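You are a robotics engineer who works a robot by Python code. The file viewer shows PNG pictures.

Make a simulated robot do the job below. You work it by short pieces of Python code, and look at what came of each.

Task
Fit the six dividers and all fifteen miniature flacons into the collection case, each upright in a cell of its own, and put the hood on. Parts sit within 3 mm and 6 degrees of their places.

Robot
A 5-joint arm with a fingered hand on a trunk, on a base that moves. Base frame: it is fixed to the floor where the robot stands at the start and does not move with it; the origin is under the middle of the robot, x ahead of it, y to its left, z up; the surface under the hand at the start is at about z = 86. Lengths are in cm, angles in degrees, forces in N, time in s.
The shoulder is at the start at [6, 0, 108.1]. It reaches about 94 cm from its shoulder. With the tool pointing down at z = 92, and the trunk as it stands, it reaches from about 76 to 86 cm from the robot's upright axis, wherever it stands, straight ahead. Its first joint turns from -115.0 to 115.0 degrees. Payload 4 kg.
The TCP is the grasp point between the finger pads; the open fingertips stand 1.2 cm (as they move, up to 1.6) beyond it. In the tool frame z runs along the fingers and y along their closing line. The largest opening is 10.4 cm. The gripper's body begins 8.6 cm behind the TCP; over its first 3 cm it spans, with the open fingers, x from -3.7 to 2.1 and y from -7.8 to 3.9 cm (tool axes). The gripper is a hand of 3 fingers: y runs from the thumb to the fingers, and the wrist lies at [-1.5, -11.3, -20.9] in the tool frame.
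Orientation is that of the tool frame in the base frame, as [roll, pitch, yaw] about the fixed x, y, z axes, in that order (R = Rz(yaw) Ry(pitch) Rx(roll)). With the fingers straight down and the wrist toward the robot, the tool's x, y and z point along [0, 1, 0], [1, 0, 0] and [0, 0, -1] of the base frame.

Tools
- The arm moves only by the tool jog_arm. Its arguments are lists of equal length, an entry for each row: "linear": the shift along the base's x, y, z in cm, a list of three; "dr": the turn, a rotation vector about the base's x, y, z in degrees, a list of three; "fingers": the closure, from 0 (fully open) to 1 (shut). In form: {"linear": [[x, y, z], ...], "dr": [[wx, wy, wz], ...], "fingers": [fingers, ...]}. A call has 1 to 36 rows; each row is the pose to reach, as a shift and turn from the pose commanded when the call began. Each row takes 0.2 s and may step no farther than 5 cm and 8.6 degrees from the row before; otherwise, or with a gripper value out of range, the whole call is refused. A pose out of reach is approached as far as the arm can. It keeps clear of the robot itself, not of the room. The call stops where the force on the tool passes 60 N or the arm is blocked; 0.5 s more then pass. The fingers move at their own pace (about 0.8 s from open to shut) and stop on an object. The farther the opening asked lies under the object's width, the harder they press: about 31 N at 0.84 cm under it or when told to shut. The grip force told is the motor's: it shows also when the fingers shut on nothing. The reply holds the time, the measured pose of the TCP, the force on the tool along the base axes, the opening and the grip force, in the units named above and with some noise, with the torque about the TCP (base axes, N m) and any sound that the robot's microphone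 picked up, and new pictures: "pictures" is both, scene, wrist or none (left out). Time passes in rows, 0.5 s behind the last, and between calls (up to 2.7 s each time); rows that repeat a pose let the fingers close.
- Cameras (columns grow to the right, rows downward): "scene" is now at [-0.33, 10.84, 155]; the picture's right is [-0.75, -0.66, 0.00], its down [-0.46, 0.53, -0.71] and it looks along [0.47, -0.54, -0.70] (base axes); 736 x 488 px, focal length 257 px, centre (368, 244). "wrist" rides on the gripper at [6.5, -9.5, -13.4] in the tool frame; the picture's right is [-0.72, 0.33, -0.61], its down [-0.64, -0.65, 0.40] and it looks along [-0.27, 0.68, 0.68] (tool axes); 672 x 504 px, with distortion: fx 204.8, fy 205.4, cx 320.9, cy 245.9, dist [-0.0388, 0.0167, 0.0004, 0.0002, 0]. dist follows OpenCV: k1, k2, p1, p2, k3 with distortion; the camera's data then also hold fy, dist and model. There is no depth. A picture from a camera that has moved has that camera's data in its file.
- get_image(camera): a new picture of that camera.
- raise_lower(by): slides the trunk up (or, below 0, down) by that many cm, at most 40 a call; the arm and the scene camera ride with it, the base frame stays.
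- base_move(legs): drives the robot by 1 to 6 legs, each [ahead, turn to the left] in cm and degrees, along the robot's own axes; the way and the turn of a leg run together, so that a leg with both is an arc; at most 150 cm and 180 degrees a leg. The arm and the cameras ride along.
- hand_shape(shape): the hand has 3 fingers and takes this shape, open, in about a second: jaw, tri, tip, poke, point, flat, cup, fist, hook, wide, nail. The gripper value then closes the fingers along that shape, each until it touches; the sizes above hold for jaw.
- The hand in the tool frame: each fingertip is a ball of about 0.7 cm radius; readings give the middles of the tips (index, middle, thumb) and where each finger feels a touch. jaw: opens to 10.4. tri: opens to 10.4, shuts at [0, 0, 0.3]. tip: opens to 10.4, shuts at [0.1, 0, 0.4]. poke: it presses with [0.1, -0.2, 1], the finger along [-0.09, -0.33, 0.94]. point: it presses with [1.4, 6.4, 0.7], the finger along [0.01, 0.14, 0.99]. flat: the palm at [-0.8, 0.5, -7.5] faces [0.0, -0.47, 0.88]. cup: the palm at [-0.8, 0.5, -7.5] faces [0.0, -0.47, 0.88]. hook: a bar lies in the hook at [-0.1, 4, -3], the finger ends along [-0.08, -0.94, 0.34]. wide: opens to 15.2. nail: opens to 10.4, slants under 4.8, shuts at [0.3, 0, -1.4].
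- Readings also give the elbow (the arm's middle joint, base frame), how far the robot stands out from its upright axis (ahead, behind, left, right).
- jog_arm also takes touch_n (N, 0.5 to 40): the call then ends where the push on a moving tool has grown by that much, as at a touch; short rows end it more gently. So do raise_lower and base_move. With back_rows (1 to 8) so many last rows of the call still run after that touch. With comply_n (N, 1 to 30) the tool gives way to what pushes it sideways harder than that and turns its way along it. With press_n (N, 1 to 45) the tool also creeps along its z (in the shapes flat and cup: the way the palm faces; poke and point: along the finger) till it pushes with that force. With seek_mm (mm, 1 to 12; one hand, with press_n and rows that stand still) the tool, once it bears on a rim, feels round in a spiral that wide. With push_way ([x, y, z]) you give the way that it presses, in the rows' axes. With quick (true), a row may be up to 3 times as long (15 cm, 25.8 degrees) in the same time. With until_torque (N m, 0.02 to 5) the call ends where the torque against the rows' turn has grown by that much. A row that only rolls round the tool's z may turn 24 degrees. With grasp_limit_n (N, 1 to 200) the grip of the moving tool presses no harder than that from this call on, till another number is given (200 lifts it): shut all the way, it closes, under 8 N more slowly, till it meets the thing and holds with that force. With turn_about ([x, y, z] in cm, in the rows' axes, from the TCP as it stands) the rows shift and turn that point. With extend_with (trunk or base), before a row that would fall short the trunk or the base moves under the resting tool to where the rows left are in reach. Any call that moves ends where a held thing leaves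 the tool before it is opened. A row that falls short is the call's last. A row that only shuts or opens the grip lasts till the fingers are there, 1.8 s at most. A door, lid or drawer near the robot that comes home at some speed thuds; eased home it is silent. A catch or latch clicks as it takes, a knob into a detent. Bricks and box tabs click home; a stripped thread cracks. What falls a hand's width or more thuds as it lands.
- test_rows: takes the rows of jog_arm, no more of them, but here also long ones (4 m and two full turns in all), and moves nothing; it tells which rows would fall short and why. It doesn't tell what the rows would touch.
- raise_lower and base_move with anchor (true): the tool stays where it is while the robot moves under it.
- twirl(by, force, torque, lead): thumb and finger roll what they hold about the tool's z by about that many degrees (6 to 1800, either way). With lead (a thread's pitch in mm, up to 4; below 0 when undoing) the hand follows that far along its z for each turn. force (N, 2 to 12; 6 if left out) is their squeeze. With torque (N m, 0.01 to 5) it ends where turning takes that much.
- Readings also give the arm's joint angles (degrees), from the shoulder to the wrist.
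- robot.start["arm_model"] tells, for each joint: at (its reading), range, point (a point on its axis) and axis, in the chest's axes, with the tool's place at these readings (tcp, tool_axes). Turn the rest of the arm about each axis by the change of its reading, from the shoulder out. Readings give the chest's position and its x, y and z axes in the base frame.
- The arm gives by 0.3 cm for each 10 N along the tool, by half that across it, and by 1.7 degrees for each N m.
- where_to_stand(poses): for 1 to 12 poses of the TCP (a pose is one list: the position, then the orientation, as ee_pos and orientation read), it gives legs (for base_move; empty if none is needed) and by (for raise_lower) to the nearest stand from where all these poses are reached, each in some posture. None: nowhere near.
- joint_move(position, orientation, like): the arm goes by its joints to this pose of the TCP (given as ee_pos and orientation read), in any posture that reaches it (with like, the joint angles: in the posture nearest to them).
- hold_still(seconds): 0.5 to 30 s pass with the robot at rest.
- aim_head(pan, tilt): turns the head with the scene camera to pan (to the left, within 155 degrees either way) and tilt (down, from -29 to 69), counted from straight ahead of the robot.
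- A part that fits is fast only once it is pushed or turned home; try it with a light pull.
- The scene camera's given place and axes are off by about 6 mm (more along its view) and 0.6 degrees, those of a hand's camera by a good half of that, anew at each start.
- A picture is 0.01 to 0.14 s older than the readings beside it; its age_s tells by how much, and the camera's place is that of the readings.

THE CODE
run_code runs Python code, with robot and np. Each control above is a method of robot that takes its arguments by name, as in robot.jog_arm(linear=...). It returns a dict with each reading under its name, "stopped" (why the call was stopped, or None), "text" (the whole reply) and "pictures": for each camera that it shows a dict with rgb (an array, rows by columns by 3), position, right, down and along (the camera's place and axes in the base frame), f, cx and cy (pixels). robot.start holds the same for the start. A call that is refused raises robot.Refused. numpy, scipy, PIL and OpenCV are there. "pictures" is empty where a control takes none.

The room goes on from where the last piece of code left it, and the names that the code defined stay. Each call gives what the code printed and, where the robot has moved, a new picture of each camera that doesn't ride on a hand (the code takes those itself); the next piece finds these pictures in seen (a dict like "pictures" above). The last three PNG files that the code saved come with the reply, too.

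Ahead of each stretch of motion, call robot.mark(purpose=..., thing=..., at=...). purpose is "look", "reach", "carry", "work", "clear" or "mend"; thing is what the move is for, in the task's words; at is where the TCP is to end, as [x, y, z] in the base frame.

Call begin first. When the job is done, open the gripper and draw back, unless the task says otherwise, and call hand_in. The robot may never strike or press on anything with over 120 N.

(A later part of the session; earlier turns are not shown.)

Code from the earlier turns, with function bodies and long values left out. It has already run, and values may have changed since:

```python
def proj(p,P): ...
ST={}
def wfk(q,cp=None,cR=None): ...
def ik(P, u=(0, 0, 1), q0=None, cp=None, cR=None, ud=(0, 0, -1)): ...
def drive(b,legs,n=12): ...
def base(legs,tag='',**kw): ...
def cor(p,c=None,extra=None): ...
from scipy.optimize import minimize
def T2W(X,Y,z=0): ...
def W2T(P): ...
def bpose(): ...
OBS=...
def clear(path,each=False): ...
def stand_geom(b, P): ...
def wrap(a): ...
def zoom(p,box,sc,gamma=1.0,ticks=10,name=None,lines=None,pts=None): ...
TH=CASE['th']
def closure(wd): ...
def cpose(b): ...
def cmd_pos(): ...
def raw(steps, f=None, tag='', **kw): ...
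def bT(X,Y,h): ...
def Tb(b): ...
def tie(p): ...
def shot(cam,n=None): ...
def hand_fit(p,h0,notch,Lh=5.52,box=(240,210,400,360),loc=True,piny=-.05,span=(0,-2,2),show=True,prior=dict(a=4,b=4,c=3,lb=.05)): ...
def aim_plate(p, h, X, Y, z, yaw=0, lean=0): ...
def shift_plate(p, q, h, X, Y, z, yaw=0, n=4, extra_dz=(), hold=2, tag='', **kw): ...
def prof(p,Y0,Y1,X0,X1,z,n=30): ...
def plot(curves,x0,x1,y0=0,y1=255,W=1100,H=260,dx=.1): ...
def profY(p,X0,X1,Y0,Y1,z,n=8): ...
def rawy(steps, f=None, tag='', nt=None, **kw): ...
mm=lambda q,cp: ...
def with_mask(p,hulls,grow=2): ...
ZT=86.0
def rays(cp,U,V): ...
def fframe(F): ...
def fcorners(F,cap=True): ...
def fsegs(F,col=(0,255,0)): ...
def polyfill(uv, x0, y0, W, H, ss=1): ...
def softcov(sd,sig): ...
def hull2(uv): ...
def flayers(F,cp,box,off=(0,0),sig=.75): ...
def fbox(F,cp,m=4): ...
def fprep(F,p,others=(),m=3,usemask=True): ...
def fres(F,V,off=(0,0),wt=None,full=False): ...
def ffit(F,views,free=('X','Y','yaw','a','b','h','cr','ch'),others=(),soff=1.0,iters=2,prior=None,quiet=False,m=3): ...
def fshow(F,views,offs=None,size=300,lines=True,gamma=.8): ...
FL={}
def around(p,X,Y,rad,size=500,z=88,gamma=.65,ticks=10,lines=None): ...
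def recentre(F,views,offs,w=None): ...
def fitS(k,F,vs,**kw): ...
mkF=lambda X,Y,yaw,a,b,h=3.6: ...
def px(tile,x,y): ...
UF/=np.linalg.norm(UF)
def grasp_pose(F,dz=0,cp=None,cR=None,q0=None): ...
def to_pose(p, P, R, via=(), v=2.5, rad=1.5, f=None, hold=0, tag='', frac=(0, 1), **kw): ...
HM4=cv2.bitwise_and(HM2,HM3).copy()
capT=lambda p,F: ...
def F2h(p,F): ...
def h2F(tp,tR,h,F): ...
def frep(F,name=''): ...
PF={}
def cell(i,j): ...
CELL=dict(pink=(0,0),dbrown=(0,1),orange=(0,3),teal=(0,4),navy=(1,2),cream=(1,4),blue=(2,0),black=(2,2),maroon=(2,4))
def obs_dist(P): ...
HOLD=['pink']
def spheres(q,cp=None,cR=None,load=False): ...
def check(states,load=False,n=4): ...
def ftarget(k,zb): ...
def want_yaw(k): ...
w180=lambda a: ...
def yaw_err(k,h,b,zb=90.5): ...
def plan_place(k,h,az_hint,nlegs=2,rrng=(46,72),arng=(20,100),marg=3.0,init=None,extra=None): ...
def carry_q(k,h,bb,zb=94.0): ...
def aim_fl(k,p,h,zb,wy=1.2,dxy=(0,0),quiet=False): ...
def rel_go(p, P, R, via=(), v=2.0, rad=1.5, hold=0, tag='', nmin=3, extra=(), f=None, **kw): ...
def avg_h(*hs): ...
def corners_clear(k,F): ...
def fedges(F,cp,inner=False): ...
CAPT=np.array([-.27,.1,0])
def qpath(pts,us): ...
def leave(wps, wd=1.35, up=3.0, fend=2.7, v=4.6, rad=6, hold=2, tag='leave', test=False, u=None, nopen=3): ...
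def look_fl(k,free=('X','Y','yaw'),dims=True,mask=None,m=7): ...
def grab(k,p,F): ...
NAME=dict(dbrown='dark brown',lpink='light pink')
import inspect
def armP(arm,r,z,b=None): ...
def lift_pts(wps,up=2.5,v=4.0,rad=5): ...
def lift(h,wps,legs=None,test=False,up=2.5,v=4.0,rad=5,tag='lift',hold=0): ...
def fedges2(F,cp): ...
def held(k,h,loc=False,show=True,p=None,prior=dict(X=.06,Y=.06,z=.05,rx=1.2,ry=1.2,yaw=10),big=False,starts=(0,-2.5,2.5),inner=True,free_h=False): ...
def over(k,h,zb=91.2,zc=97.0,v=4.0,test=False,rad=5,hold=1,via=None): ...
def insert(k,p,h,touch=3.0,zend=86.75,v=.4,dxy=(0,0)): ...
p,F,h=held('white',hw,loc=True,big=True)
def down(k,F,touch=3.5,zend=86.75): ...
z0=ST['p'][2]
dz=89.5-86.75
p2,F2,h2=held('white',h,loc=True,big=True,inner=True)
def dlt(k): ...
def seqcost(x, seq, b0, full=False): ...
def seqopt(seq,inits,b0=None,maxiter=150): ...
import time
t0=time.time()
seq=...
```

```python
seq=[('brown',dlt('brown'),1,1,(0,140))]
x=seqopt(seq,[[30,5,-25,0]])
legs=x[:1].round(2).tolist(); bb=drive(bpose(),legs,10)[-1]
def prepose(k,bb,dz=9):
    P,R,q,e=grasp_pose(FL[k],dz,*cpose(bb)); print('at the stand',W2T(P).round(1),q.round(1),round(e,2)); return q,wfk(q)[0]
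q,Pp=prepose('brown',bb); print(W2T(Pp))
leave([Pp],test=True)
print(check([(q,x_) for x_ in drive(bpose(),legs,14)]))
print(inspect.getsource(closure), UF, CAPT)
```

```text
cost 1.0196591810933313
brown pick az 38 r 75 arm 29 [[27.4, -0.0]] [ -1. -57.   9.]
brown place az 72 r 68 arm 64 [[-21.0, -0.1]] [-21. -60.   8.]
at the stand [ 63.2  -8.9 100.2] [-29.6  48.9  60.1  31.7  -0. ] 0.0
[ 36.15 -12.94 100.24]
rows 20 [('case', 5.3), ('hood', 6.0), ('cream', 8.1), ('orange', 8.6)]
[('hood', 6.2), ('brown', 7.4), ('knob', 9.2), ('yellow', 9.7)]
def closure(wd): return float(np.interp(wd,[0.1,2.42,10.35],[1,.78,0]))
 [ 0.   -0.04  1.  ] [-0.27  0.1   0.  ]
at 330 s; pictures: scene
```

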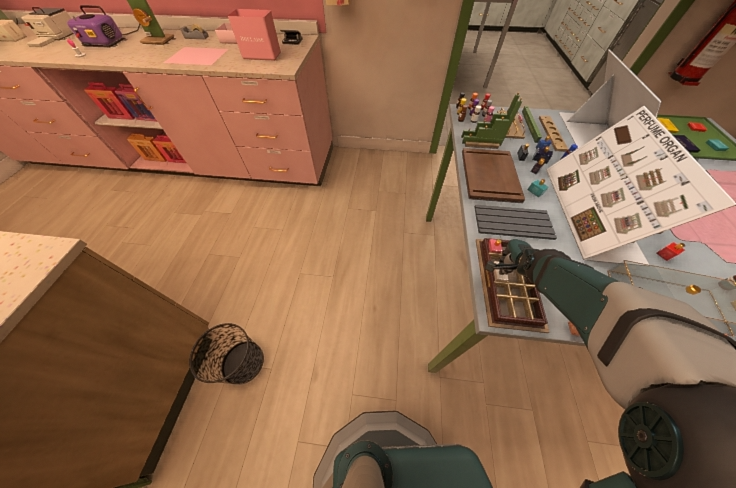

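```python
legs=[[29.0,0.0]]; bb=drive(bpose(),legs,10)[-1]; q,Pp=prepose('brown',bb,8)
robot.mark(purpose='clear',thing='white flacon',at=Pp.round(1).tolist())
r=leave([Pp],hold=0); HOLD[0]=None
ps=shot('scene'); zoom(cor(ps),(465,225,565,345),7,.9,20,'b.png')
print(check([(ST['q'],x_) for x_ in drive(bpose(),legs,14)]))
```

```text
at the stand [63.2 -8.9 99.2] [-30.2  46.5  66.1  28.1  -0. ] 0.0
rows 18 [('case', 5.2), ('hood', 5.4), ('orange', 7.9), ('cream', 7.9)]
STOP: None time_s 334.1 | ee_pos [51.46, -72.47, 99.22] | orientation [177.6, 0.1, 122.1] | wrist_force [0.3, -0.7, 0.1] | ft_torque [0.02, 0.03, 0.01] | width 2.3 | grip_force 0.1 | joint angles [-30.2, 46.8, 0.0, 65.7, 0.0, 28.1, -0.1] | robot x, y, heading [-16.32, -112.89, 1.7] | chest position [-16.2, -113.1, 109.24]
  >> joints allow a turn about the tool's z of: [0.0, 0.0]
[('hood', 5.2), ('brown', 6.4), ('knob', 8.6), ('yellow', 8.9)]
at 334 s; pictures: scene, b.png
```

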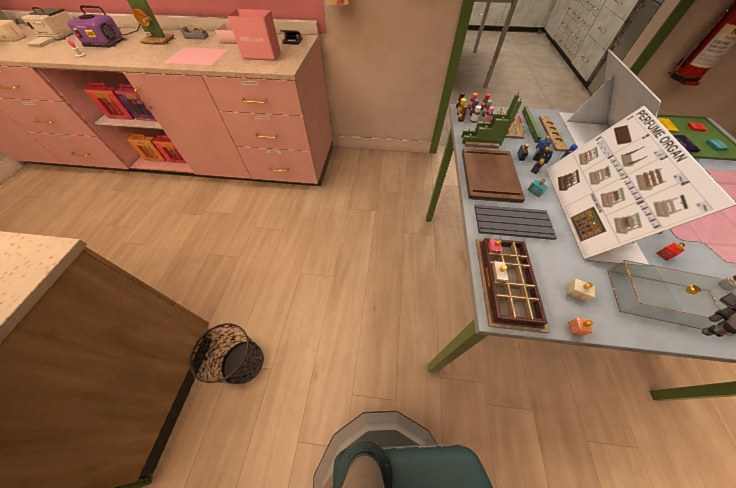

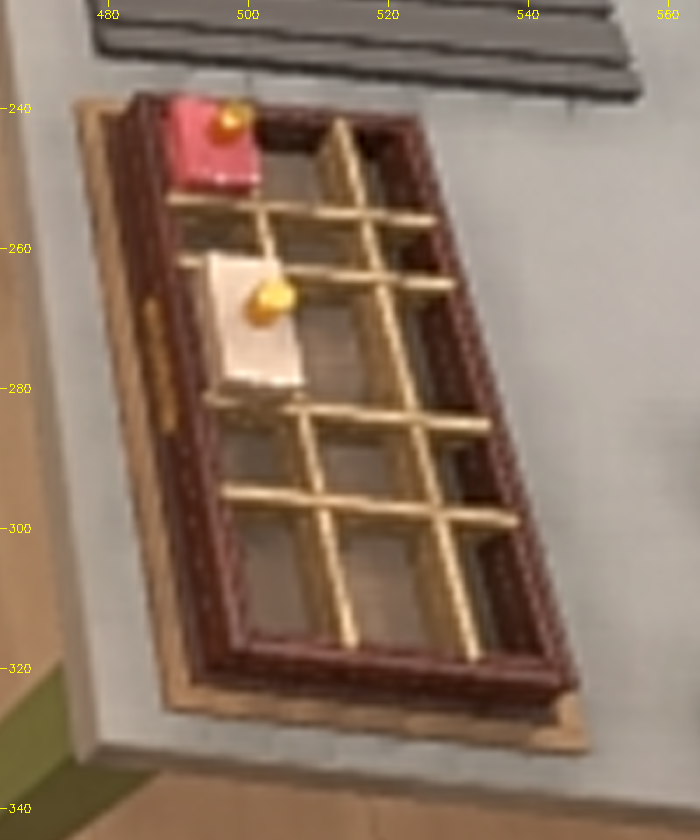

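```python
robot.mark(purpose='reach',thing='brown flacon',at=T2W(FL['brown']['X'],FL['brown']['Y'],91.3).round(1).tolist())
r=base(legs,'to brown'); print(Tb(bpose()),W2T(ST['p']))
def look_fl(k,mask=None,m=7,p=None,half=45):
    if p is None: p=shot('wrist')
    p['mask']=HM4 if mask is None else mask; p['extra']=np.zeros(6); oth=[G for j,G in FL.items() if j!=k and j not in PF]
    F=ffit(FL[k],[p],free=('X','Y','yaw'),soff=0,others=oth,iters=2,m=m,quiet=True)
    F=ffit(F,[p],free=('X','Y','yaw','h','ch'),soff=0,others=oth,iters=2,m=3,prior=dict(h=.5,ch=.3))
    G=ffit(F,[p],free=('X','Y','yaw','a','b','h','ch'),soff=0,others=oth,iters=2,m=3,prior=dict(h=.5,ch=.3))
    print('   moved from the estimate by',np.round([F['X']-FL[k]['X'],F['Y']-FL[k]['Y'],F['yaw']-FL[k]['yaw']],2),'dims',round(F['a'],2),round(F['b'],2))
    c=cor(p); u,v=np.ravel(proj(c,T2W(F['X'],F['Y'],88.8)[None]))[:2].astype(int)
    zoom(c,(u-half,v-half,u+half,v+half),int(800/2/half),.8,20,'a.png',lines=fsegs(F)); zoom(c,(u-half,v-half,u+half,v+half),int(800/2/half),.8,20,'b.png'); return p,F
p,F=look_fl('brown')
```

```text
STOP: None time_s 336.1 | ee_pos [80.38, -71.67, 99.26] | orientation [177.6, 0.2, 122.1] | wrist_force [0.8, 0.3, 0.4] | ft_torque [0.03, -0.01, 0.02] | width 2.3 | grip_force 0.1 | joint angles [-30.2, 46.7, 0.0, 65.7, 0.0, 28.1, -0.2] | robot x, y, heading [12.96, -112.18, 1.8] | chest position [12.51, -112.25, 109.36]
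[  0.71 -57.16   8.6 ] [63.29 -8.82 99.26]
X=63.64(0.01) Y=-9.15(0.00) yaw=-33.87(0.33) h=3.67(0.02) ch=2.13(0.02) rms [12.8] offs [[0.0, 0.0]]
X=63.59(0.01) Y=-9.15(0.00) yaw=-33.00(0.38) a=1.98(0.01) b=2.49(0.01) h=3.85(0.03) ch=2.02(0.02) rms [12.6] offs [[0.0, 0.0]]
   moved from the estimate by [ 0.17 -0.11  0.21] dims 2.1 2.53
at 336 s; pictures: scene, a.png, b.png
```

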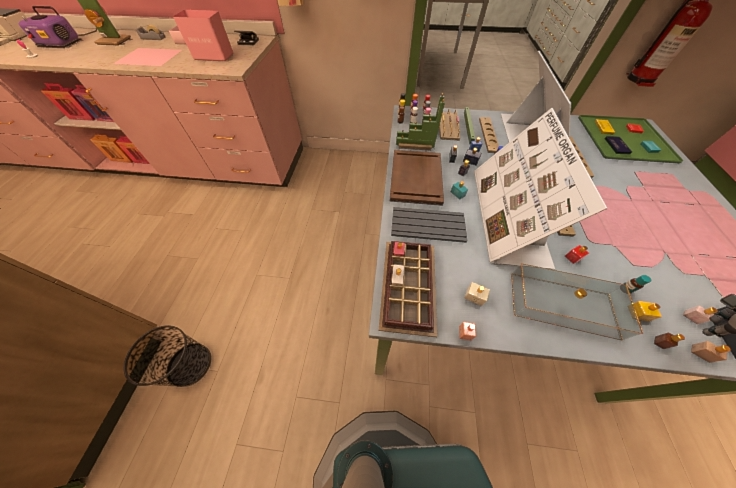

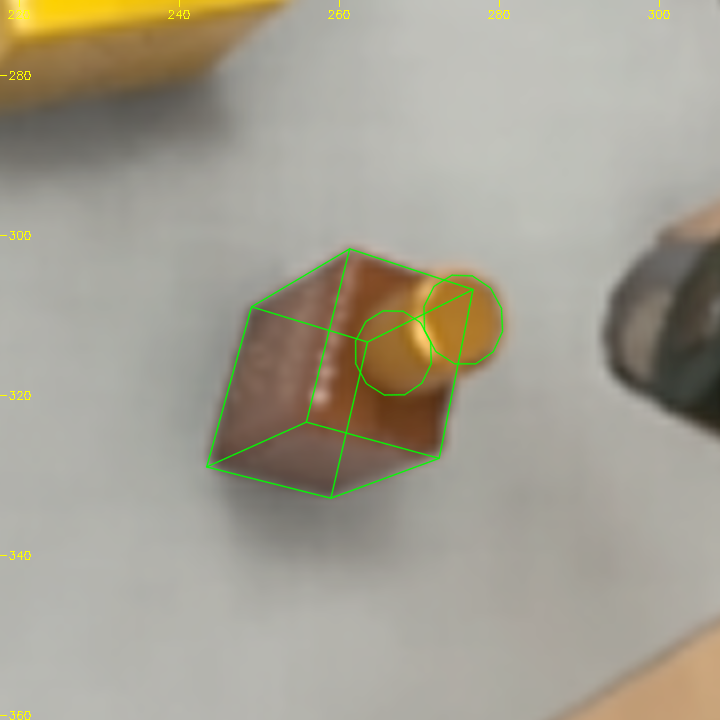

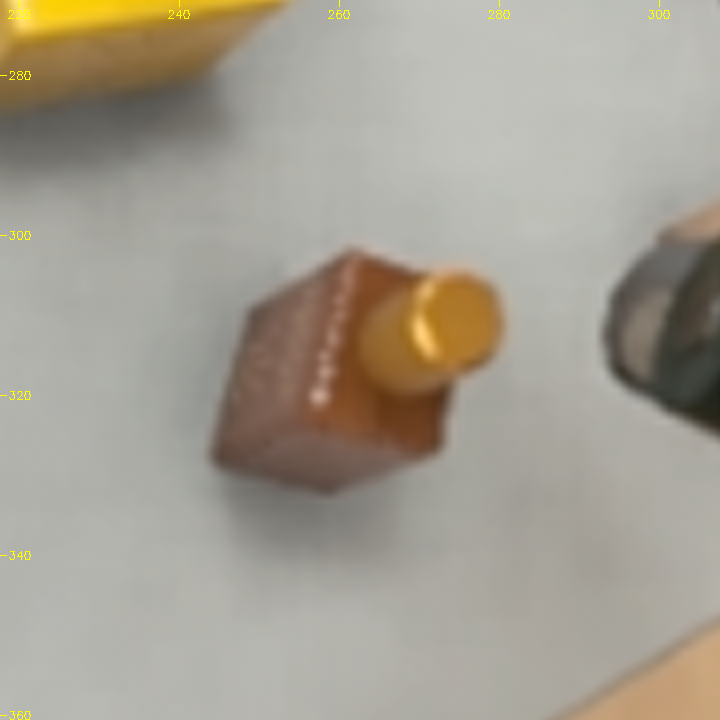

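```python
def grasp_pose(F,dz=0,cp=None,cR=None,q0=None):
    C=T2W(F['X'],F['Y'],ZT+F['h']+1.5+dz); b=bpose() if cp is None else np.array([cp[0],cp[1],np.degrees(np.arctan2(cR[1,0],cR[0,0]))])
    q=[-stand_geom(b,C)[2],40,90,10,0] if q0 is None else q0; P=C
    for i in range(3): q,e=ik(P,UF,q,cp,cR); R=wfk(q,cp,cR)[1]; P=C-R@CAPT
    return P,R,q,e
F=dict(F,h=3.78,ch=2.05,X=F['X']-.03)
hb=grab('brown',p,F)
```

```text
STOP: None time_s 338.1 | ee_pos [80.35, -71.79, 91.1] | orientation [178.0, 0.0, 121.9] | wrist_force [0.4, -0.2, -0.5] | ft_torque [0.03, 0.01, 0.03] | width 2.3 | grip_force 0.1 | joint angles [-30.1, 52.7, 0.0, 68.5, 0.0, 19.8, -0.1] | robot x, y, heading [12.94, -112.18, 1.8] | chest position [12.76, -112.3, 109.27]
  >> joints allow a turn about the tool's z of: [0.0, 0.0]
X=63.71(0.01) Y=-9.09(0.00) yaw=-32.04(0.40) rms [7.8] offs [[0.0, 0.0]]
cap top in tool [-0.37  0.24 -0.68]
STOP: None time_s 339.7 | ee_pos [80.35, -71.79, 91.11] | orientation [178.0, 0.0, 121.9] | wrist_force [-0.1, 0.1, 0.0] | ft_torque [0.02, 0.0, 0.01] | width 0.43 | grip_force 5.8 | joint angles [-30.1, 52.7, 0.0, 68.5, 0.0, 19.8, -0.1] | robot x, y, heading [12.94, -112.18, 1.8] | chest position [12.76, -112.3, 109.27]
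  >> mean force: [0.01, 0.09, -0.02]
  >> touch: [[0.34, 0.71, 0.41], [-0.72, 0.7, 0.25], [-0.19, -0.46, 0.29]]
  >> joints allow a turn about the tool's z of: [0.0, 0.0]
[[0.6, 1.0, 0.51], [-1.09, 1.13, 0.41], [-0.15, -0.99, 0.3]]
X=63.79(0.01) Y=-9.17(0.00) yaw=-24.48(0.35) rms [8.2] offs [[0.0, 0.0]]
cap top in tool [-0.48  0.24 -0.68]
at 340 s; pictures: scene, a.png
```

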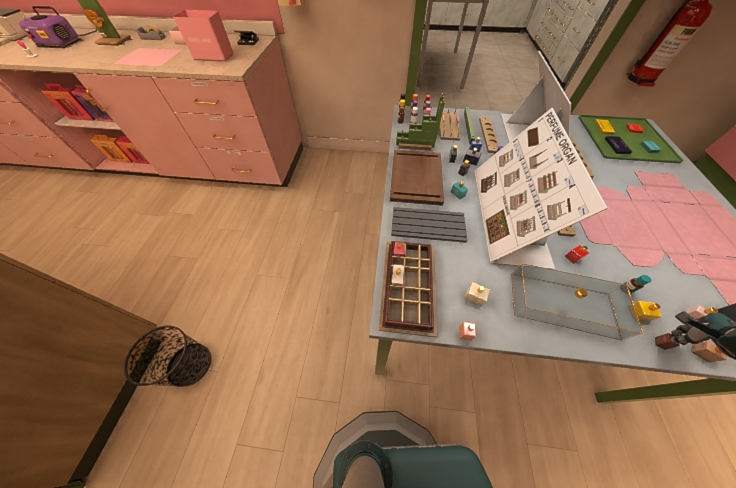

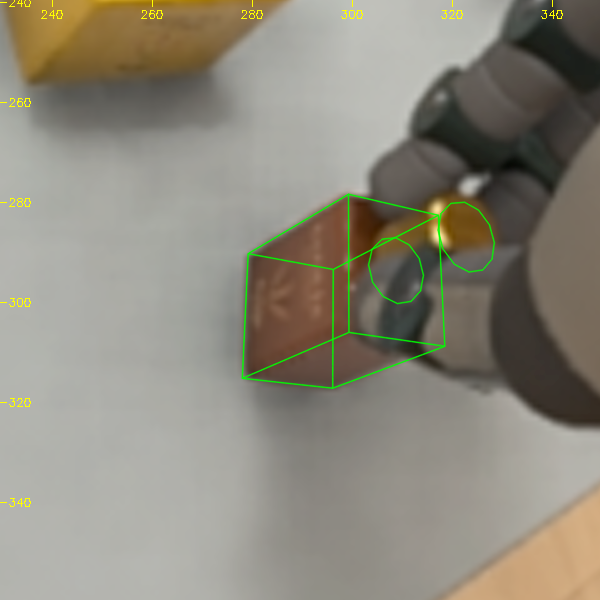

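```python
robot.mark(purpose='carry',thing='brown flacon',at=(ftarget('brown',86.9)+[0,0,5.2]).round(1).tolist())
legs,bb=plan_place('brown',hb,66,1,rrng=(46,70))
lift(hb,[armP(38,70,102.5)],legs,test=True)
```

```text
legs [[-33.47, -20.36]] end [-32.3 -56.3 -11.8] az 63.0 r 70.0 arm 74.8 yaw err 0.01 ik 0.00 {'legR': 11.9}
  arm as it is: [('hood', 2.2), ('yellow', 3.7), ('tan', 4.6), ('lpink', 11.9)] ends at [ 42.9 -32.9  91.2]
rows 9 [('hood', 0.9), ('yellow', 1.0), ('tan', 3.6), ('knob', 7.3)] end [ 53.9  -4.4 102.5] [-38.   38.1  75.3  27.6   0. ]
  drive [('hood', 3.9), ('knob', 7.0), ('yellow', 8.4), ('tealb', 10.6)] ends [ 35.7 -25.2 102.5]
at 340 s; pictures: none, as the robot has not moved
```

```python
r=lift(hb,[armP(33,70,102.5)],legs,up=4.5,hold=1)
p,F,h=held('brown',hb,prior=dict(X=.1,Y=.1,z=.05,rx=1.5,ry=1.5,yaw=10),starts=(0,-4,4,8)); print(r['fingertips'])
```

```text
rows 8 [('yellow', 1.3), ('hood', 1.9), ('tan', 3.3), ('tealb', 9.2)] end [ 58.2  -8.7 102.5] [-33.   38.1  75.3  27.6   0.1]
  drive [('hood', 4.1), ('yellow', 8.4), ('tan', 12.1), ('tealb', 12.1)] ends [ 38.2 -30.7 102.5]
STOP: None time_s 341.6 | ee_pos [75.42, -70.85, 102.53] | orientation [177.6, 0.0, 124.6] | wrist_force [0.4, 0.3, 0.6] | ft_torque [0.01, -0.02, -0.01] | width 0.28 | grip_force 5.2 | joint angles [-32.9, 37.9, 0.0, 75.7, 0.0, 26.9, 0.2] | robot x, y, heading [12.94, -112.18, 1.8] | chest position [12.77, -112.31, 109.27]
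  >> touch: [[0.41, 0.62, 0.37], [-0.68, 0.68, 0.4], [-0.08, -0.49, 0.4]]
  >> joints allow a turn about the tool's z of: [0.0, 0.0]
brown 41/59 cap 58.75 -8.83 bottom [58.68 -8.85 97.39] yaw -17.8 tilt X 0.8 Y 0.1
   in hand: cap [-0.45  0.31 -0.73] axis [ 0.28 -3.13] yaw 149.2 h 3.78 [np.float64(-17.8), np.float64(-26.5), np.float64(-17.8), np.float64(-17.8)]
[[0.62, 0.9, 0.45], [-1.09, 1.13, 0.41], [0.11, -1.02, 0.4]]
at 342 s; pictures: scene, a.png
```

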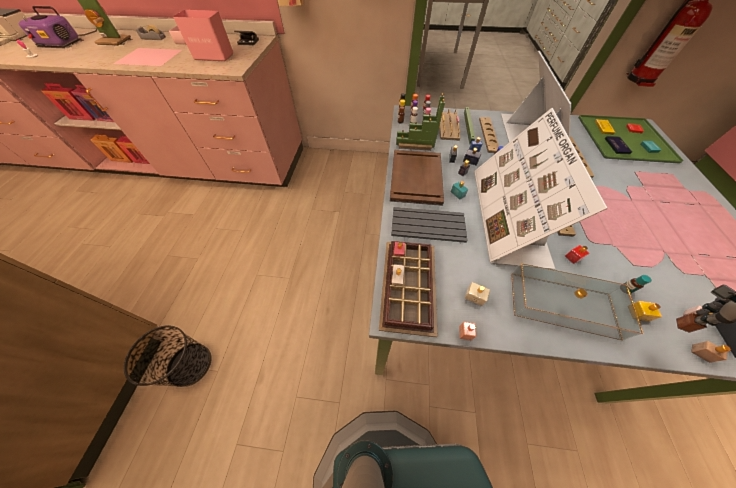

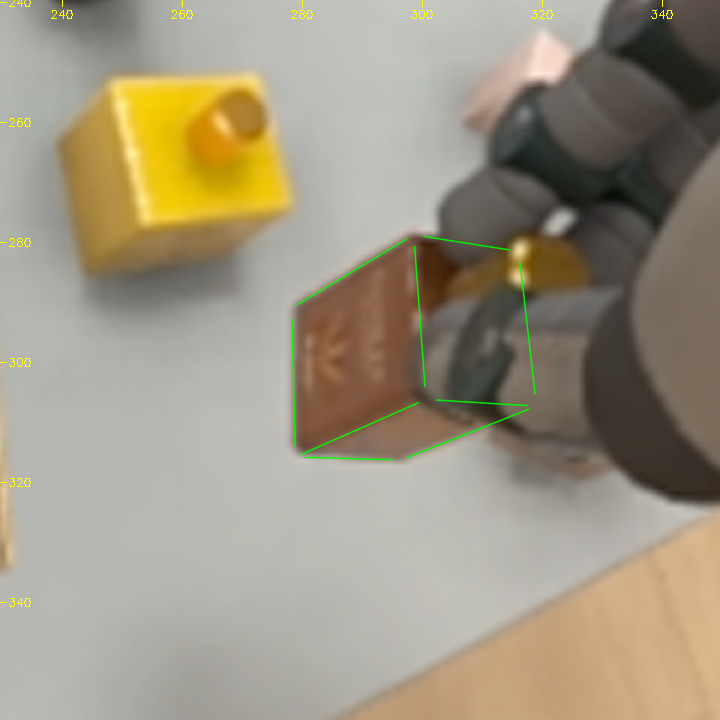

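```python
p,F,h=held('brown',h,prior=dict(X=.1,Y=.1,z=.05,rx=1.5,ry=1.5,yaw=10),starts=(0,-3,3)); hb=h
legs,bb=plan_place('brown',hb,60,1,rrng=(46,70))
legs,bb=plan_place('brown',hb,60,1,rrng=(46,64))
```

```text
brown 42/58 cap 58.74 -8.81 bottom [58.65 -8.85 97.43] yaw -17.5 tilt X 1.0 Y 0.5
   in hand: cap [-0.43  0.32 -0.77] axis [ 0.19 -3.51] yaw 149.0 h 3.78 [np.float64(-17.5), np.float64(-17.6), np.float64(-17.5)]
legs [[-38.74, -31.31]] end [-37.  -52.5 -22.7] az 58.4 r 70.0 arm 81.1 yaw err 0.01 ik 0.00 {'legR': 11.9}
  arm as it is: [('hood', 4.2), ('yellow', 9.6), ('tan', 12.3), ('knob', 13.7)] ends at [ 37.2 -40.9 102.6]
legs [[-37.17, -51.16]] end [-33.4 -46.7 -42.6] az 58.4 r 65.3 arm 100.9 yaw err 0.02 ik 0.00 {'legR': 10.7}
  arm as it is: [('hood', 5.2), ('yellow', 10.4), ('tan', 11.5), ('tealb', 15.6)] ends at [ 40.3 -61.  102.6]
at 342 s; pictures: a.png
```

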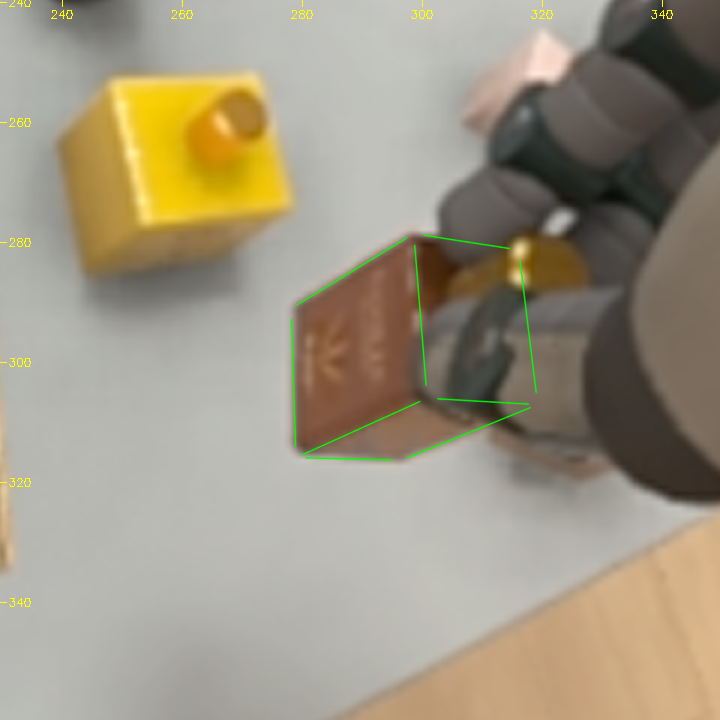

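```python
legs,bb=plan_place('brown',hb,60,1,rrng=(46,72))
r=base(legs,'to case brown'); print(Tb(bpose()))
p,F,h=held('brown',hb,starts=(0,-3,3)); print(yaw_err('brown',h,bpose())); over('brown',h,zb=90.4,test=True)
```

```text
legs [[-39.61, -23.74]] end [-38.3 -54.9 -15.2] az 58.4 r 72.0 arm 73.5 yaw err 0.01 ik 0.00 {'legR': 12.0}
  arm as it is: [('hood', 4.2), ('yellow', 9.4), ('knob', 12.7), ('tan', 12.7)] ends at [ 33.7 -33.7 102.6]
STOP: None time_s 344.4 | ee_pos [46.88, -91.53, 102.54] | orientation [177.6, -0.1, 101.9] | wrist_force [0.1, -0.1, -0.4] | ft_torque [0.0, 0.01, -0.03] | width 0.25 | grip_force 5.7 | joint angles [-32.9, 37.9, 0.0, 75.7, 0.0, 27.0, 0.2] | robot x, y, heading [-26.66, -105.41, -20.7] | chest position [-26.87, -105.53, 109.27]
  >> touch: [[0.46, 0.62, 0.35], [-0.7, 0.68, 0.42], [-0.09, -0.51, 0.38]]
[-39.19 -55.16 -14.06]
brown 45/58 cap 32.70 -32.96 bottom [ 32.62 -32.95  97.51] yaw -40.8 tilt X 0.9 Y -0.1
   in hand: cap [-0.43  0.31 -0.79] axis [ 0.32 -3.21] yaw 149.6 h 3.78 [np.float64(-40.8), np.float64(-40.8), np.float64(-40.8)]
(np.float64(-0.9772496046540624), array([-72.26,  46.27,  73.31,  20.21,  -0.5 ]), np.float64(1.3421995330904389e-11))
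rows 19 [('orange', 4.9), ('cream', 6.8), ('hood', 9.3), ('sheetA', 17.8)]
[[ 31.8 -31.8 102.5]
 [ 30.7 -30.4 102.5]
 [ 29.1 -28.2 102.5]
 [ 26.9 -25.3 102.4]
 [ 24.5 -22.2 102.4]
 [ 22.1 -19.  102.4]
 [ 19.7 -15.8 102.3]
 [ 17.3 -12.6 102.3]
 [ 14.8  -9.4 102.2]
 [ 12.4  -6.2 102.2]
 [ 10.   -3.  102.1]
 [  7.7   0.  102.1]
 [  5.7   2.7 102. ]
 [  4.2   4.6 100.8]
 [  3.6   5.5  98.9]
 [  3.5   5.6  97.3]
 [  3.5   5.6  96.2]
 [  3.5   5.6  95.6]
 [  3.5   5.6  95.4]]
at 344 s; pictures: scene, a.png
```

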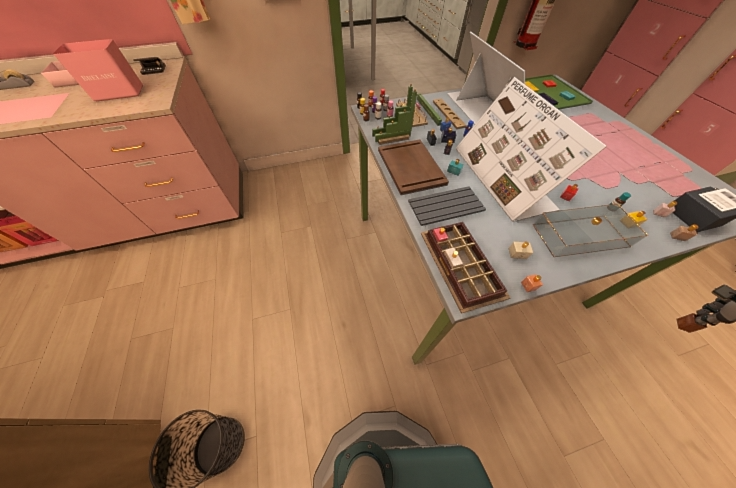

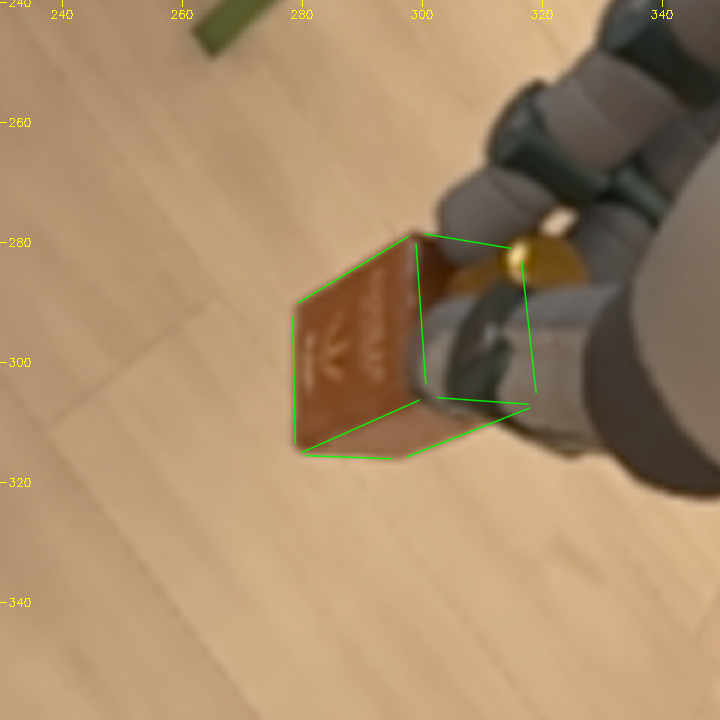

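```python
hb=avg_h(hb,h)
r=over('brown',hb,zb=90.4,hold=2)
p,F,h=held('brown',hb,loc=True,big=True); corners_clear('brown',F); print('cmd',W2T(cmd_pos()),'meas',W2T(ST['p']),'pic',W2T(p['tp']))
```

```text
rows 19 [('orange', 4.9), ('cream', 6.8), ('hood', 9.3), ('sheetA', 17.9)]
STOP: None time_s 348.6 | ee_pos [22.71, -50.04, 95.39] | orientation [176.7, 0.3, 141.6] | wrist_force [0.0, 0.2, -0.1] | ft_torque [0.01, -0.02, 0.01] | width 0.37 | grip_force 7.3 | joint angles [-72.4, 46.3, 0.0, 73.4, 0.0, 19.9, -0.3] | robot x, y, heading [-26.65, -105.41, -20.7] | chest position [-26.83, -105.53, 109.27]
  >> mean force: [-0.31, -0.3, -0.41]
  >> touch: [[0.29, 0.56, 0.35], [-0.7, 0.7, 0.44], [-0.12, -0.34, 0.23]]
  >> joints allow a turn about the tool's z of: [0.0, 0.0]
loc: shift [-0.17  0.17 -0.09] rot [-0.07 -0.19 -0.07] score 272 [(84, 0.14), (79, 0.17), (0, 0), (246, 0.34)]
brown 29/53 cap 3.90 5.83 bottom [ 3.81  5.8  90.4 ] yaw -0.6 tilt X 1.1 Y 0.4
   in hand: cap [-0.48  0.34 -0.83] axis [ 1.17 -4.42] yaw 149.3 h 3.78 [np.float64(-0.6), np.float64(-2.9), np.float64(0.6)]
   room -X 0.00 +X 0.29 -Y 0.34 +Y -0.05
cmd [ 3.45  5.59 95.45] meas [ 3.46  5.82 95.39] pic [ 3.49  5.7  95.43]
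at 349 s; pictures: scene, a.png
```

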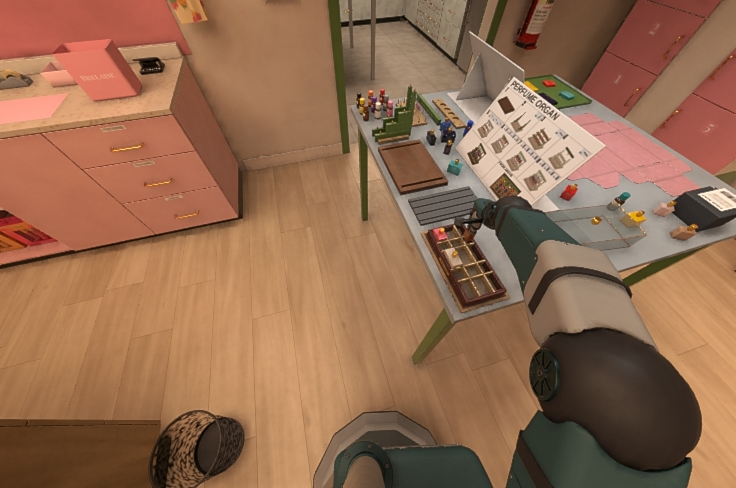

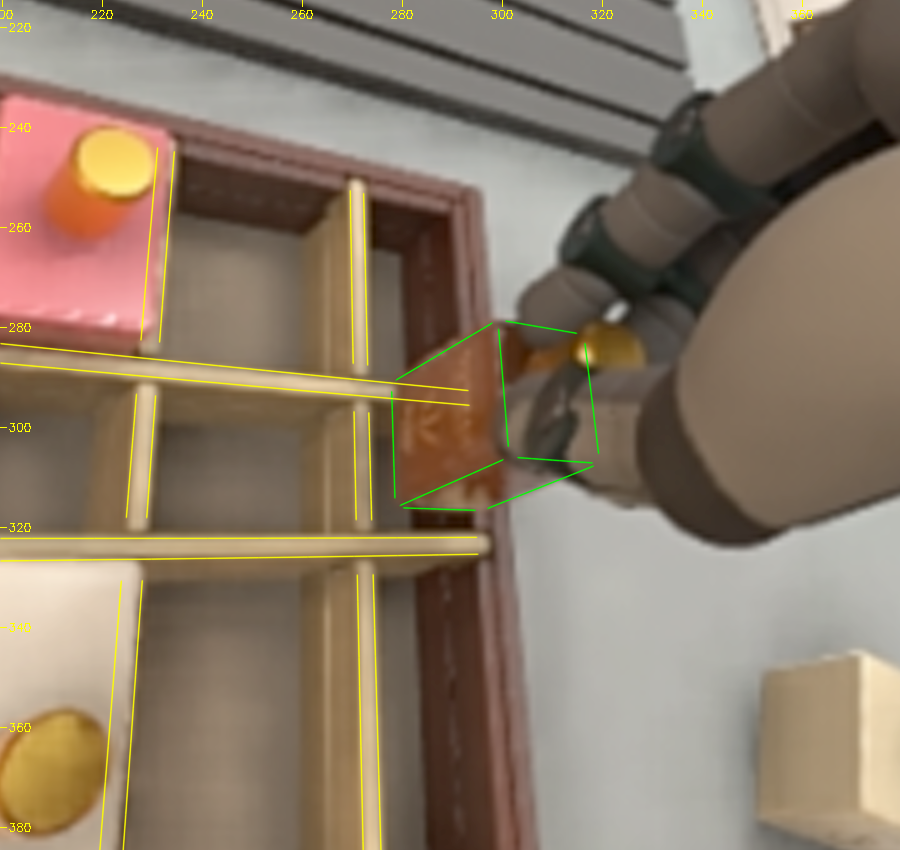

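```python
def centre(k,F,z=89.85,bias=-.05,hold=2,dxy=(0,0)):
    X,Y,wx,wy=cell(*CELL[k]); o,R=fframe(F); c=W2T(o+R@[0,0,.6]); az=np.radians(stand_geom(bpose(),ST['p'])[0]-TH)
    d=np.array([X-c[0]+bias*np.cos(az)+dxy[0],Y-c[1]+bias*np.sin(az)+dxy[1],min(0,z-W2T(o)[2])]); print('shift',d)
    return raw([d*[.7,.7,.5],d]+[d]*hold,tag='centre '+k)
r=centre('brown',dict(F,X=F['X']-.02))
p,F,h=held('brown',hb,loc=True,big=True); corners_clear('brown',F); print('cmd',W2T(cmd_pos()),'meas',W2T(ST['p']),'pic',W2T(p['tp']))
def rimshow(k,p,F,half=40,fn='b.png'):
    c=cor(p); X,Y,wx,wy=cell(*CELL[k]); rim=[T2W(X+sx*wx/2,Y+sy*wy/2,89.58) for sx,sy in((-1,-1),(1,-1),(1,1),(-1,1))]
    u,v=np.ravel(proj(c,T2W(X,Y,89.58)[None]))[:2].astype(int)
    zoom(c,(u-half,v-half,u+half,v+half),int(400/half),.7,10,fn,lines=[(rim[i],rim[(i+1)%4],(255,255,0)) for i in range(4)]+fedges(F,c))
rimshow('brown',p,F,30)
```

```text
shift [ 0.13 -0.24 -0.55]
STOP: None time_s 349.8 | ee_pos [22.82, -50.52, 94.74] | orientation [176.6, 0.3, 141.7] | wrist_force [0.4, -0.4, -0.3] | ft_torque [-0.01, 0.01, 0.03] | width 0.37 | grip_force 7.3 | joint angles [-72.1, 46.5, 0.0, 74.2, 0.0, 18.9, -0.5] | robot x, y, heading [-26.65, -105.41, -20.7] | chest position [-26.84, -105.53, 109.27]
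  >> mean force: [-0.04, 0.12, -0.44]
  >> touch: [[0.33, 0.6, 0.44], [-0.63, 0.69, 0.31], [-0.08, -0.42, 0.22]]
  >> joints allow a turn about the tool's z of: [0.0, 0.0]
loc: shift [-0.18  0.18 -0.05] rot [-0.08 -0.21 -0.07] score 284 [(85, 0.18), (82, 0.15), (0, 0), (244, 0.3)]
brown 28/48 cap 4.10 5.49 bottom [ 4.08  5.44 89.65] yaw -1.6 tilt X 0.3 Y 0.6
   in hand: cap [-0.47  0.34 -0.81] axis [ 0.49 -4.08] yaw 150.1 h 3.78 [np.float64(-1.7), np.float64(-1.8), np.float64(-1.6)]
   room -X 0.25 +X 0.00 -Y -0.03 +Y 0.29
cmd [ 3.57  5.36 94.89] meas [ 3.62  5.35 94.74] pic [ 3.69  5.35 94.66]
at 350 s; pictures: scene, a.png, b.png
```

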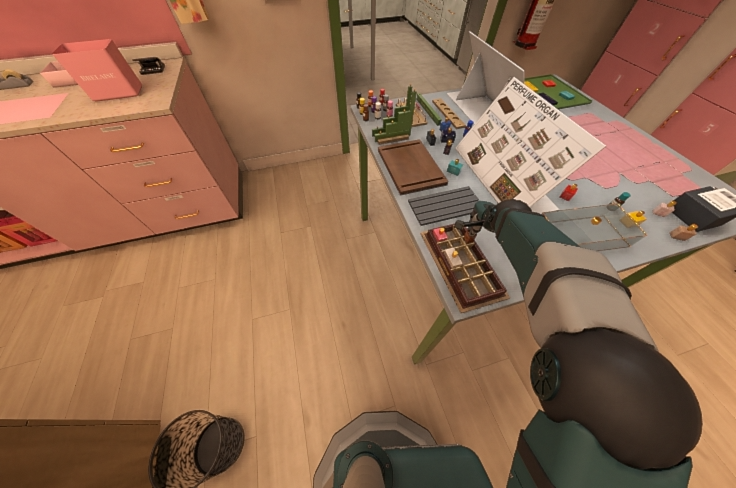

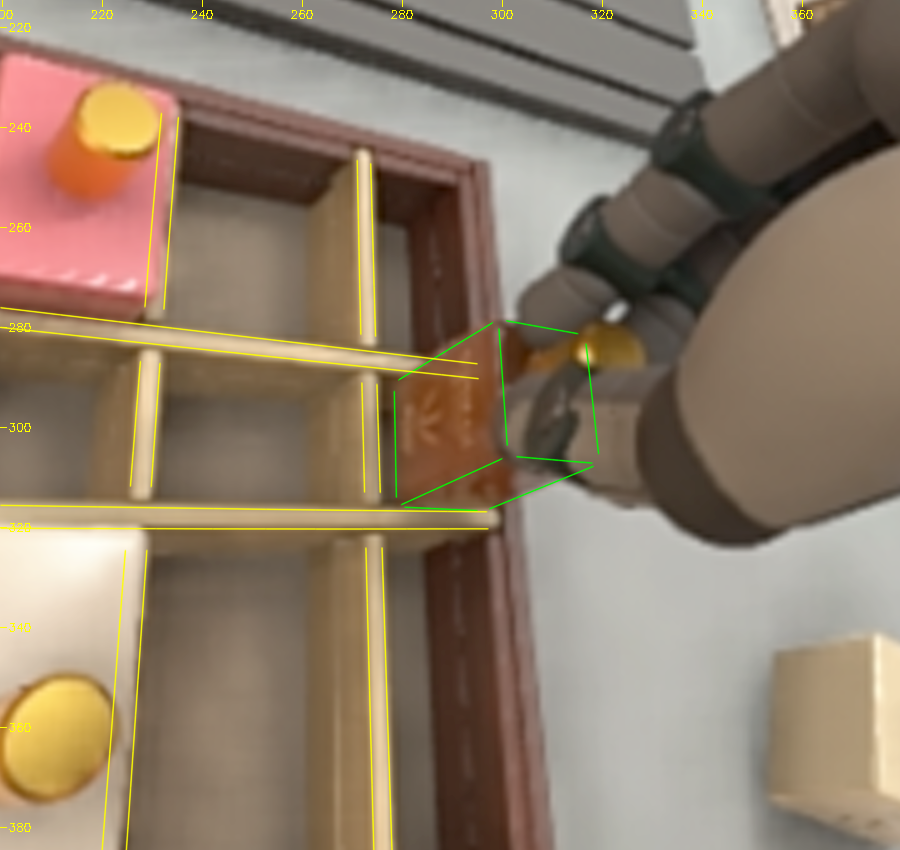

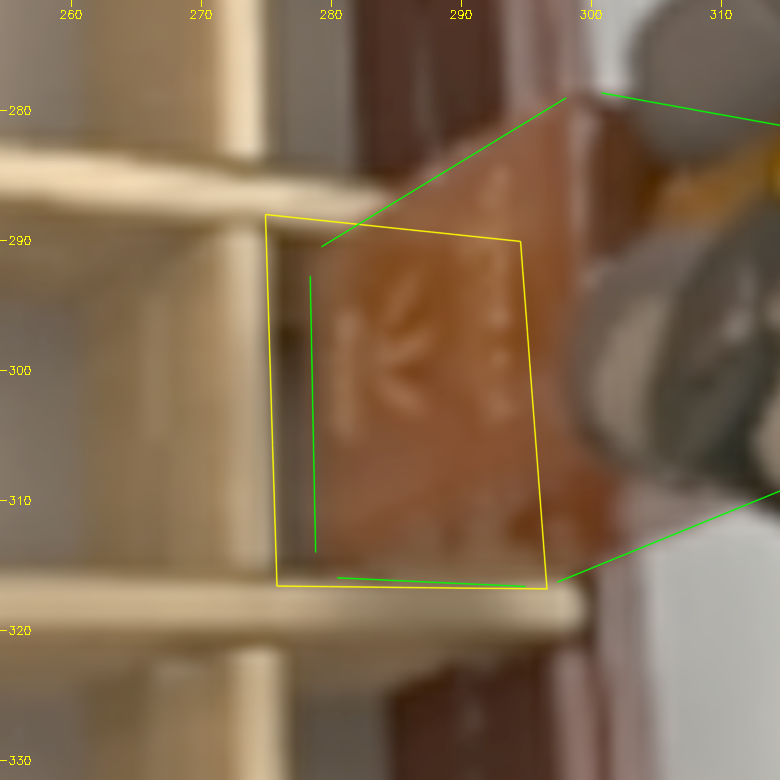

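```python
def down(k,F,touch=3.5,zend=86.75,gain=.85,dxy=(0,0),up=0):
    X,Y,wx,wy=cell(*CELL[k]); o,R=fframe(F); c=W2T(o+R@[0,0,.6]); dx,dy=gain*(X-c[0])+dxy[0],gain*(Y-c[1])+dxy[1]; z=W2T(o)[2]; dz=z-zend
    z1=min(z+up,89.8) if z>89.6 else z+up
    zs=[z-z1,z-z1,z-89.45]+list(np.linspace(z-89.0,dz-.6,4))+[dz-.25,dz]
    z0=ST['p'][2]; r=raw([(dx,dy,-t) for t in zs],tag='insert '+k,touch_n=touch)
    print('   shift %.2f %.2f went %.2f of %.2f'%(dx,dy,ST['p'][2]-z0,-dz)); return r
r=down('brown',F,up=.1)
p2,F2,h2=held('brown',h,loc=True,big=True); corners_clear('brown',F2)
```

```text
STOP: None time_s 352.0 | ee_pos [22.92, -50.46, 92.03] | orientation [176.7, 0.3, 141.6] | wrist_force [-0.4, 0.7, 0.4] | ft_torque [0.02, 0.0, -0.01] | width 0.38 | grip_force 7.5 | joint angles [-72.2, 48.8, 0.0, 74.8, 0.0, 16.0, -0.5] | robot x, y, heading [-26.65, -105.41, -20.7] | chest position [-26.83, -105.54, 109.28]
  >> touch: [[0.37, 0.63, 0.43], [-0.69, 0.71, 0.26], [-0.07, -0.39, 0.28]]
  >> joints allow a turn about the tool's z of: [0.0, 0.0]
   shift -0.11 0.13 went -2.71 of -2.90
loc: shift [-0.13  0.1  -0.11] rot [-0.14 -0.2  -0.02] score 278 [(78, 0.13), (73, 0.16), (0, 0), (231, 0.21)]
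brown 29/47 cap 4.11 5.62 bottom [ 4.08  5.72 86.99] yaw -0.3 tilt X 0.4 Y -1.2
   in hand: cap [-0.5   0.35 -0.82] axis [ 1.61 -2.77] yaw 148.8 h 3.78 [np.float64(0.6), np.float64(-0.3), np.float64(0.8)]
   room -X 0.28 +X 0.03 -Y 0.27 +Y 0.04
at 352 s; pictures: scene, a.png
```

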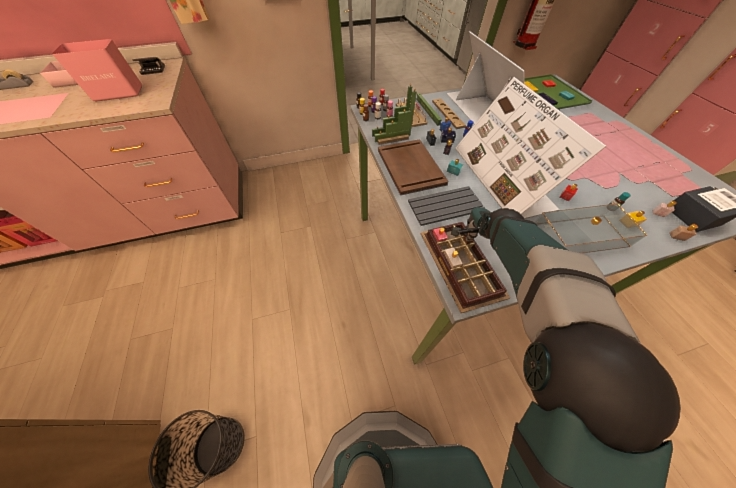

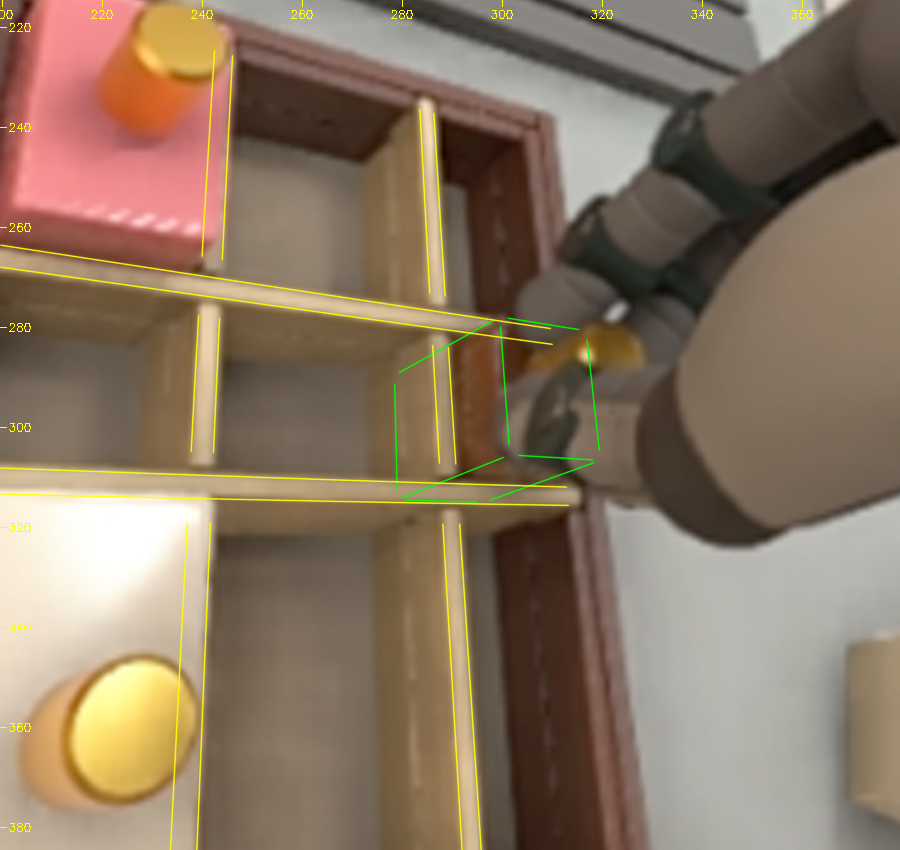

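```python
def setPF(k,F=None):
    X,Y,_,_=cell(*CELL[k]); PF[k]=dict(FL[k],X=X if F is None else X+np.clip(F['X']-X,-.1,.1),Y=Y if F is None else Y+np.clip(F['Y']-Y,-.1,.1),z=86.95,yaw=want_yaw(k),rx=0,ry=0)
setPF('brown',F2)
seq=[('tan',dlt('tan'),1,1,(0,140))]
x=seqopt(seq,[[50,20,-35,-10]])
legs=x[:1].round(2).tolist(); bb=drive(bpose(),legs,10)[-1]
q,Pp=prepose('tan',bb,8); print(W2T(Pp))
leave([Pp],test=True)
print(check([(q,x_) for x_ in drive(bpose(),legs,14)]))
```

```text
cost 1.9721022704629951
tan pick az 44 r 75 arm 48 [[53.5, 10.0]] [ 14. -64.  -4.]
tan place az 73 r 69 arm 78 [[-37.6, -0.2]] [-24. -61.  -4.]
at the stand [ 72.  -10.5  99.2] [-48.5  49.5  60.8  30.3  -0. ] 0.0
[ 27.7  -13.09  99.15]
rows 18 [('case', 5.2), ('hood', 6.0), ('cream', 7.0), ('orange', 8.4)]
[('bbox', 5.0), ('hood', 5.9), ('tan', 6.4), ('knob', 9.6)]
at 352 s; pictures: scene
```

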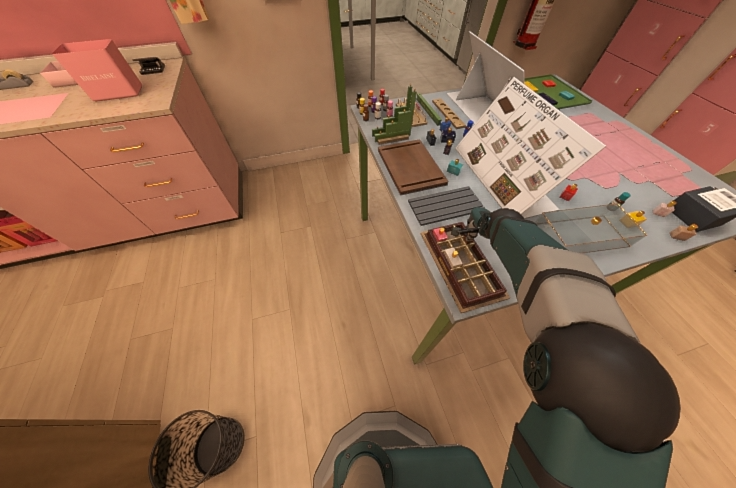

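```python
legs=[[55.0,14.0]]; bb=drive(bpose(),legs,10)[-1]; print(Tb(bb),clear(drive(bpose(),legs,10),True),stand_geom(bb,T2W(72.3,-10.6,0)))
q,Pp=prepose('tan',bb,8); print(check([(grasp_pose(FL['tan'],0,*cpose(bb))[2],bb)]))
def next_pick(k0,k,legs,dz=8,minc=2.5):
    bb=drive(bpose(),legs,10)[-1]; q,Pp=prepose(k,bb,dz); ck=check([(q,x_) for x_ in drive(bpose(),legs,14)]); print('drive',ck)
    assert ck[0][1]>minc
    robot.mark(purpose='clear',thing=NAME.get(k0,k0)+' flacon',at=Pp.round(1).tolist())
    r=leave([Pp],hold=0); HOLD[0]=None
    ps=shot('scene'); c=cor(ps); u,v=np.ravel(proj(c,T2W(0,0,89)[None]))[:2].astype(int); zoom(c,(u-55,v-55,u+55,v+55),7,.9,20,'c.png')
    if r['stopped']: return None
    robot.mark(purpose='reach',thing=NAME.get(k,k)+' flacon',at=T2W(FL[k]['X'],FL[k]['Y'],91.3).round(1).tolist())
    r=base(legs,'to '+k); print(Tb(bpose()),W2T(ST['p'])); return r
print(NAME)
r=next_pick('brown','tan',legs)
p,F=look_fl('tan')
```

```text
[ 15.29 -61.96  -0.12] {'legR': 15.0, 'legL': 118.3, 'legRR': 73.8, 'basket': 39.6, 'foot': 20.1, 'cab': 151.6, 'tier': 17.7, 'table': 20.6} (np.float64(37.19909654565147), np.float64(72.40012590742364), np.float64(44.12800570665195))
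at the stand [ 72.  -10.5  99.2] [-44.3  44.2  70.5  26.   -0. ] 0.0
[('tan', -1.6), ('bbox', 2.8), ('lpink', 5.5), ('yellow', 8.8)]
{'dbrown': 'dark brown', 'lpink': 'light pink'}
at the stand [ 72.  -10.5  99.2] [-44.3  44.2  70.5  26.   -0. ] 0.0
drive [('bbox', 5.0), ('tan', 6.4), ('hood', 7.2), ('lpink', 10.5)]
rows 17 [('case', 5.1), ('orange', 7.2), ('cream', 7.7), ('hood', 8.0)]
STOP: None time_s 356.5 | ee_pos [44.5, -77.57, 99.26] | orientation [177.7, 0.1, 113.5] | wrist_force [0.2, 1.0, -0.8] | ft_torque [0.01, -0.04, 0.04] | width 2.37 | grip_force 0.0 | joint angles [-44.4, 44.1, 0.0, 70.4, 0.0, 26.2, -0.1] | robot x, y, heading [-26.65, -105.41, -20.7] | chest position [-26.84, -105.54, 109.27]
  >> joints allow a turn about the tool's z of: [0.0, 0.0]
STOP: None time_s 359.7 | ee_pos [86.58, -72.56, 99.18] | orientation [177.7, 0.1, 128.4] | wrist_force [-0.4, -0.1, 0.6] | ft_torque [0.01, -0.01, 0.0] | width 2.37 | grip_force 0.1 | joint angles [-44.3, 44.1, 0.0, 70.4, 0.0, 26.1, -0.1] | robot x, y, heading [24.9, -117.65, -6.1] | chest position [24.8, -117.8, 109.32]
[ 13.57 -61.22   0.77] [69.55 -8.97 99.18]
X=72.30(0.02) Y=-10.75(0.01) yaw=-37.06(0.34) h=3.75(0.04) ch=2.00(0.30) rms [8.2] offs [[0.0, 0.0]]
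X=72.19(0.03) Y=-10.75(0.01) yaw=-37.67(0.37) a=3.51(0.03) b=2.49(0.02) h=3.89(0.04) ch=2.00(0.30) rms [8.1] offs [[0.0, 0.0]]
   moved from the estimate by [-0.01 -0.13 -7.88] dims 3.7 2.53
at 360 s; pictures: scene, c.png, a.png, b.png
```

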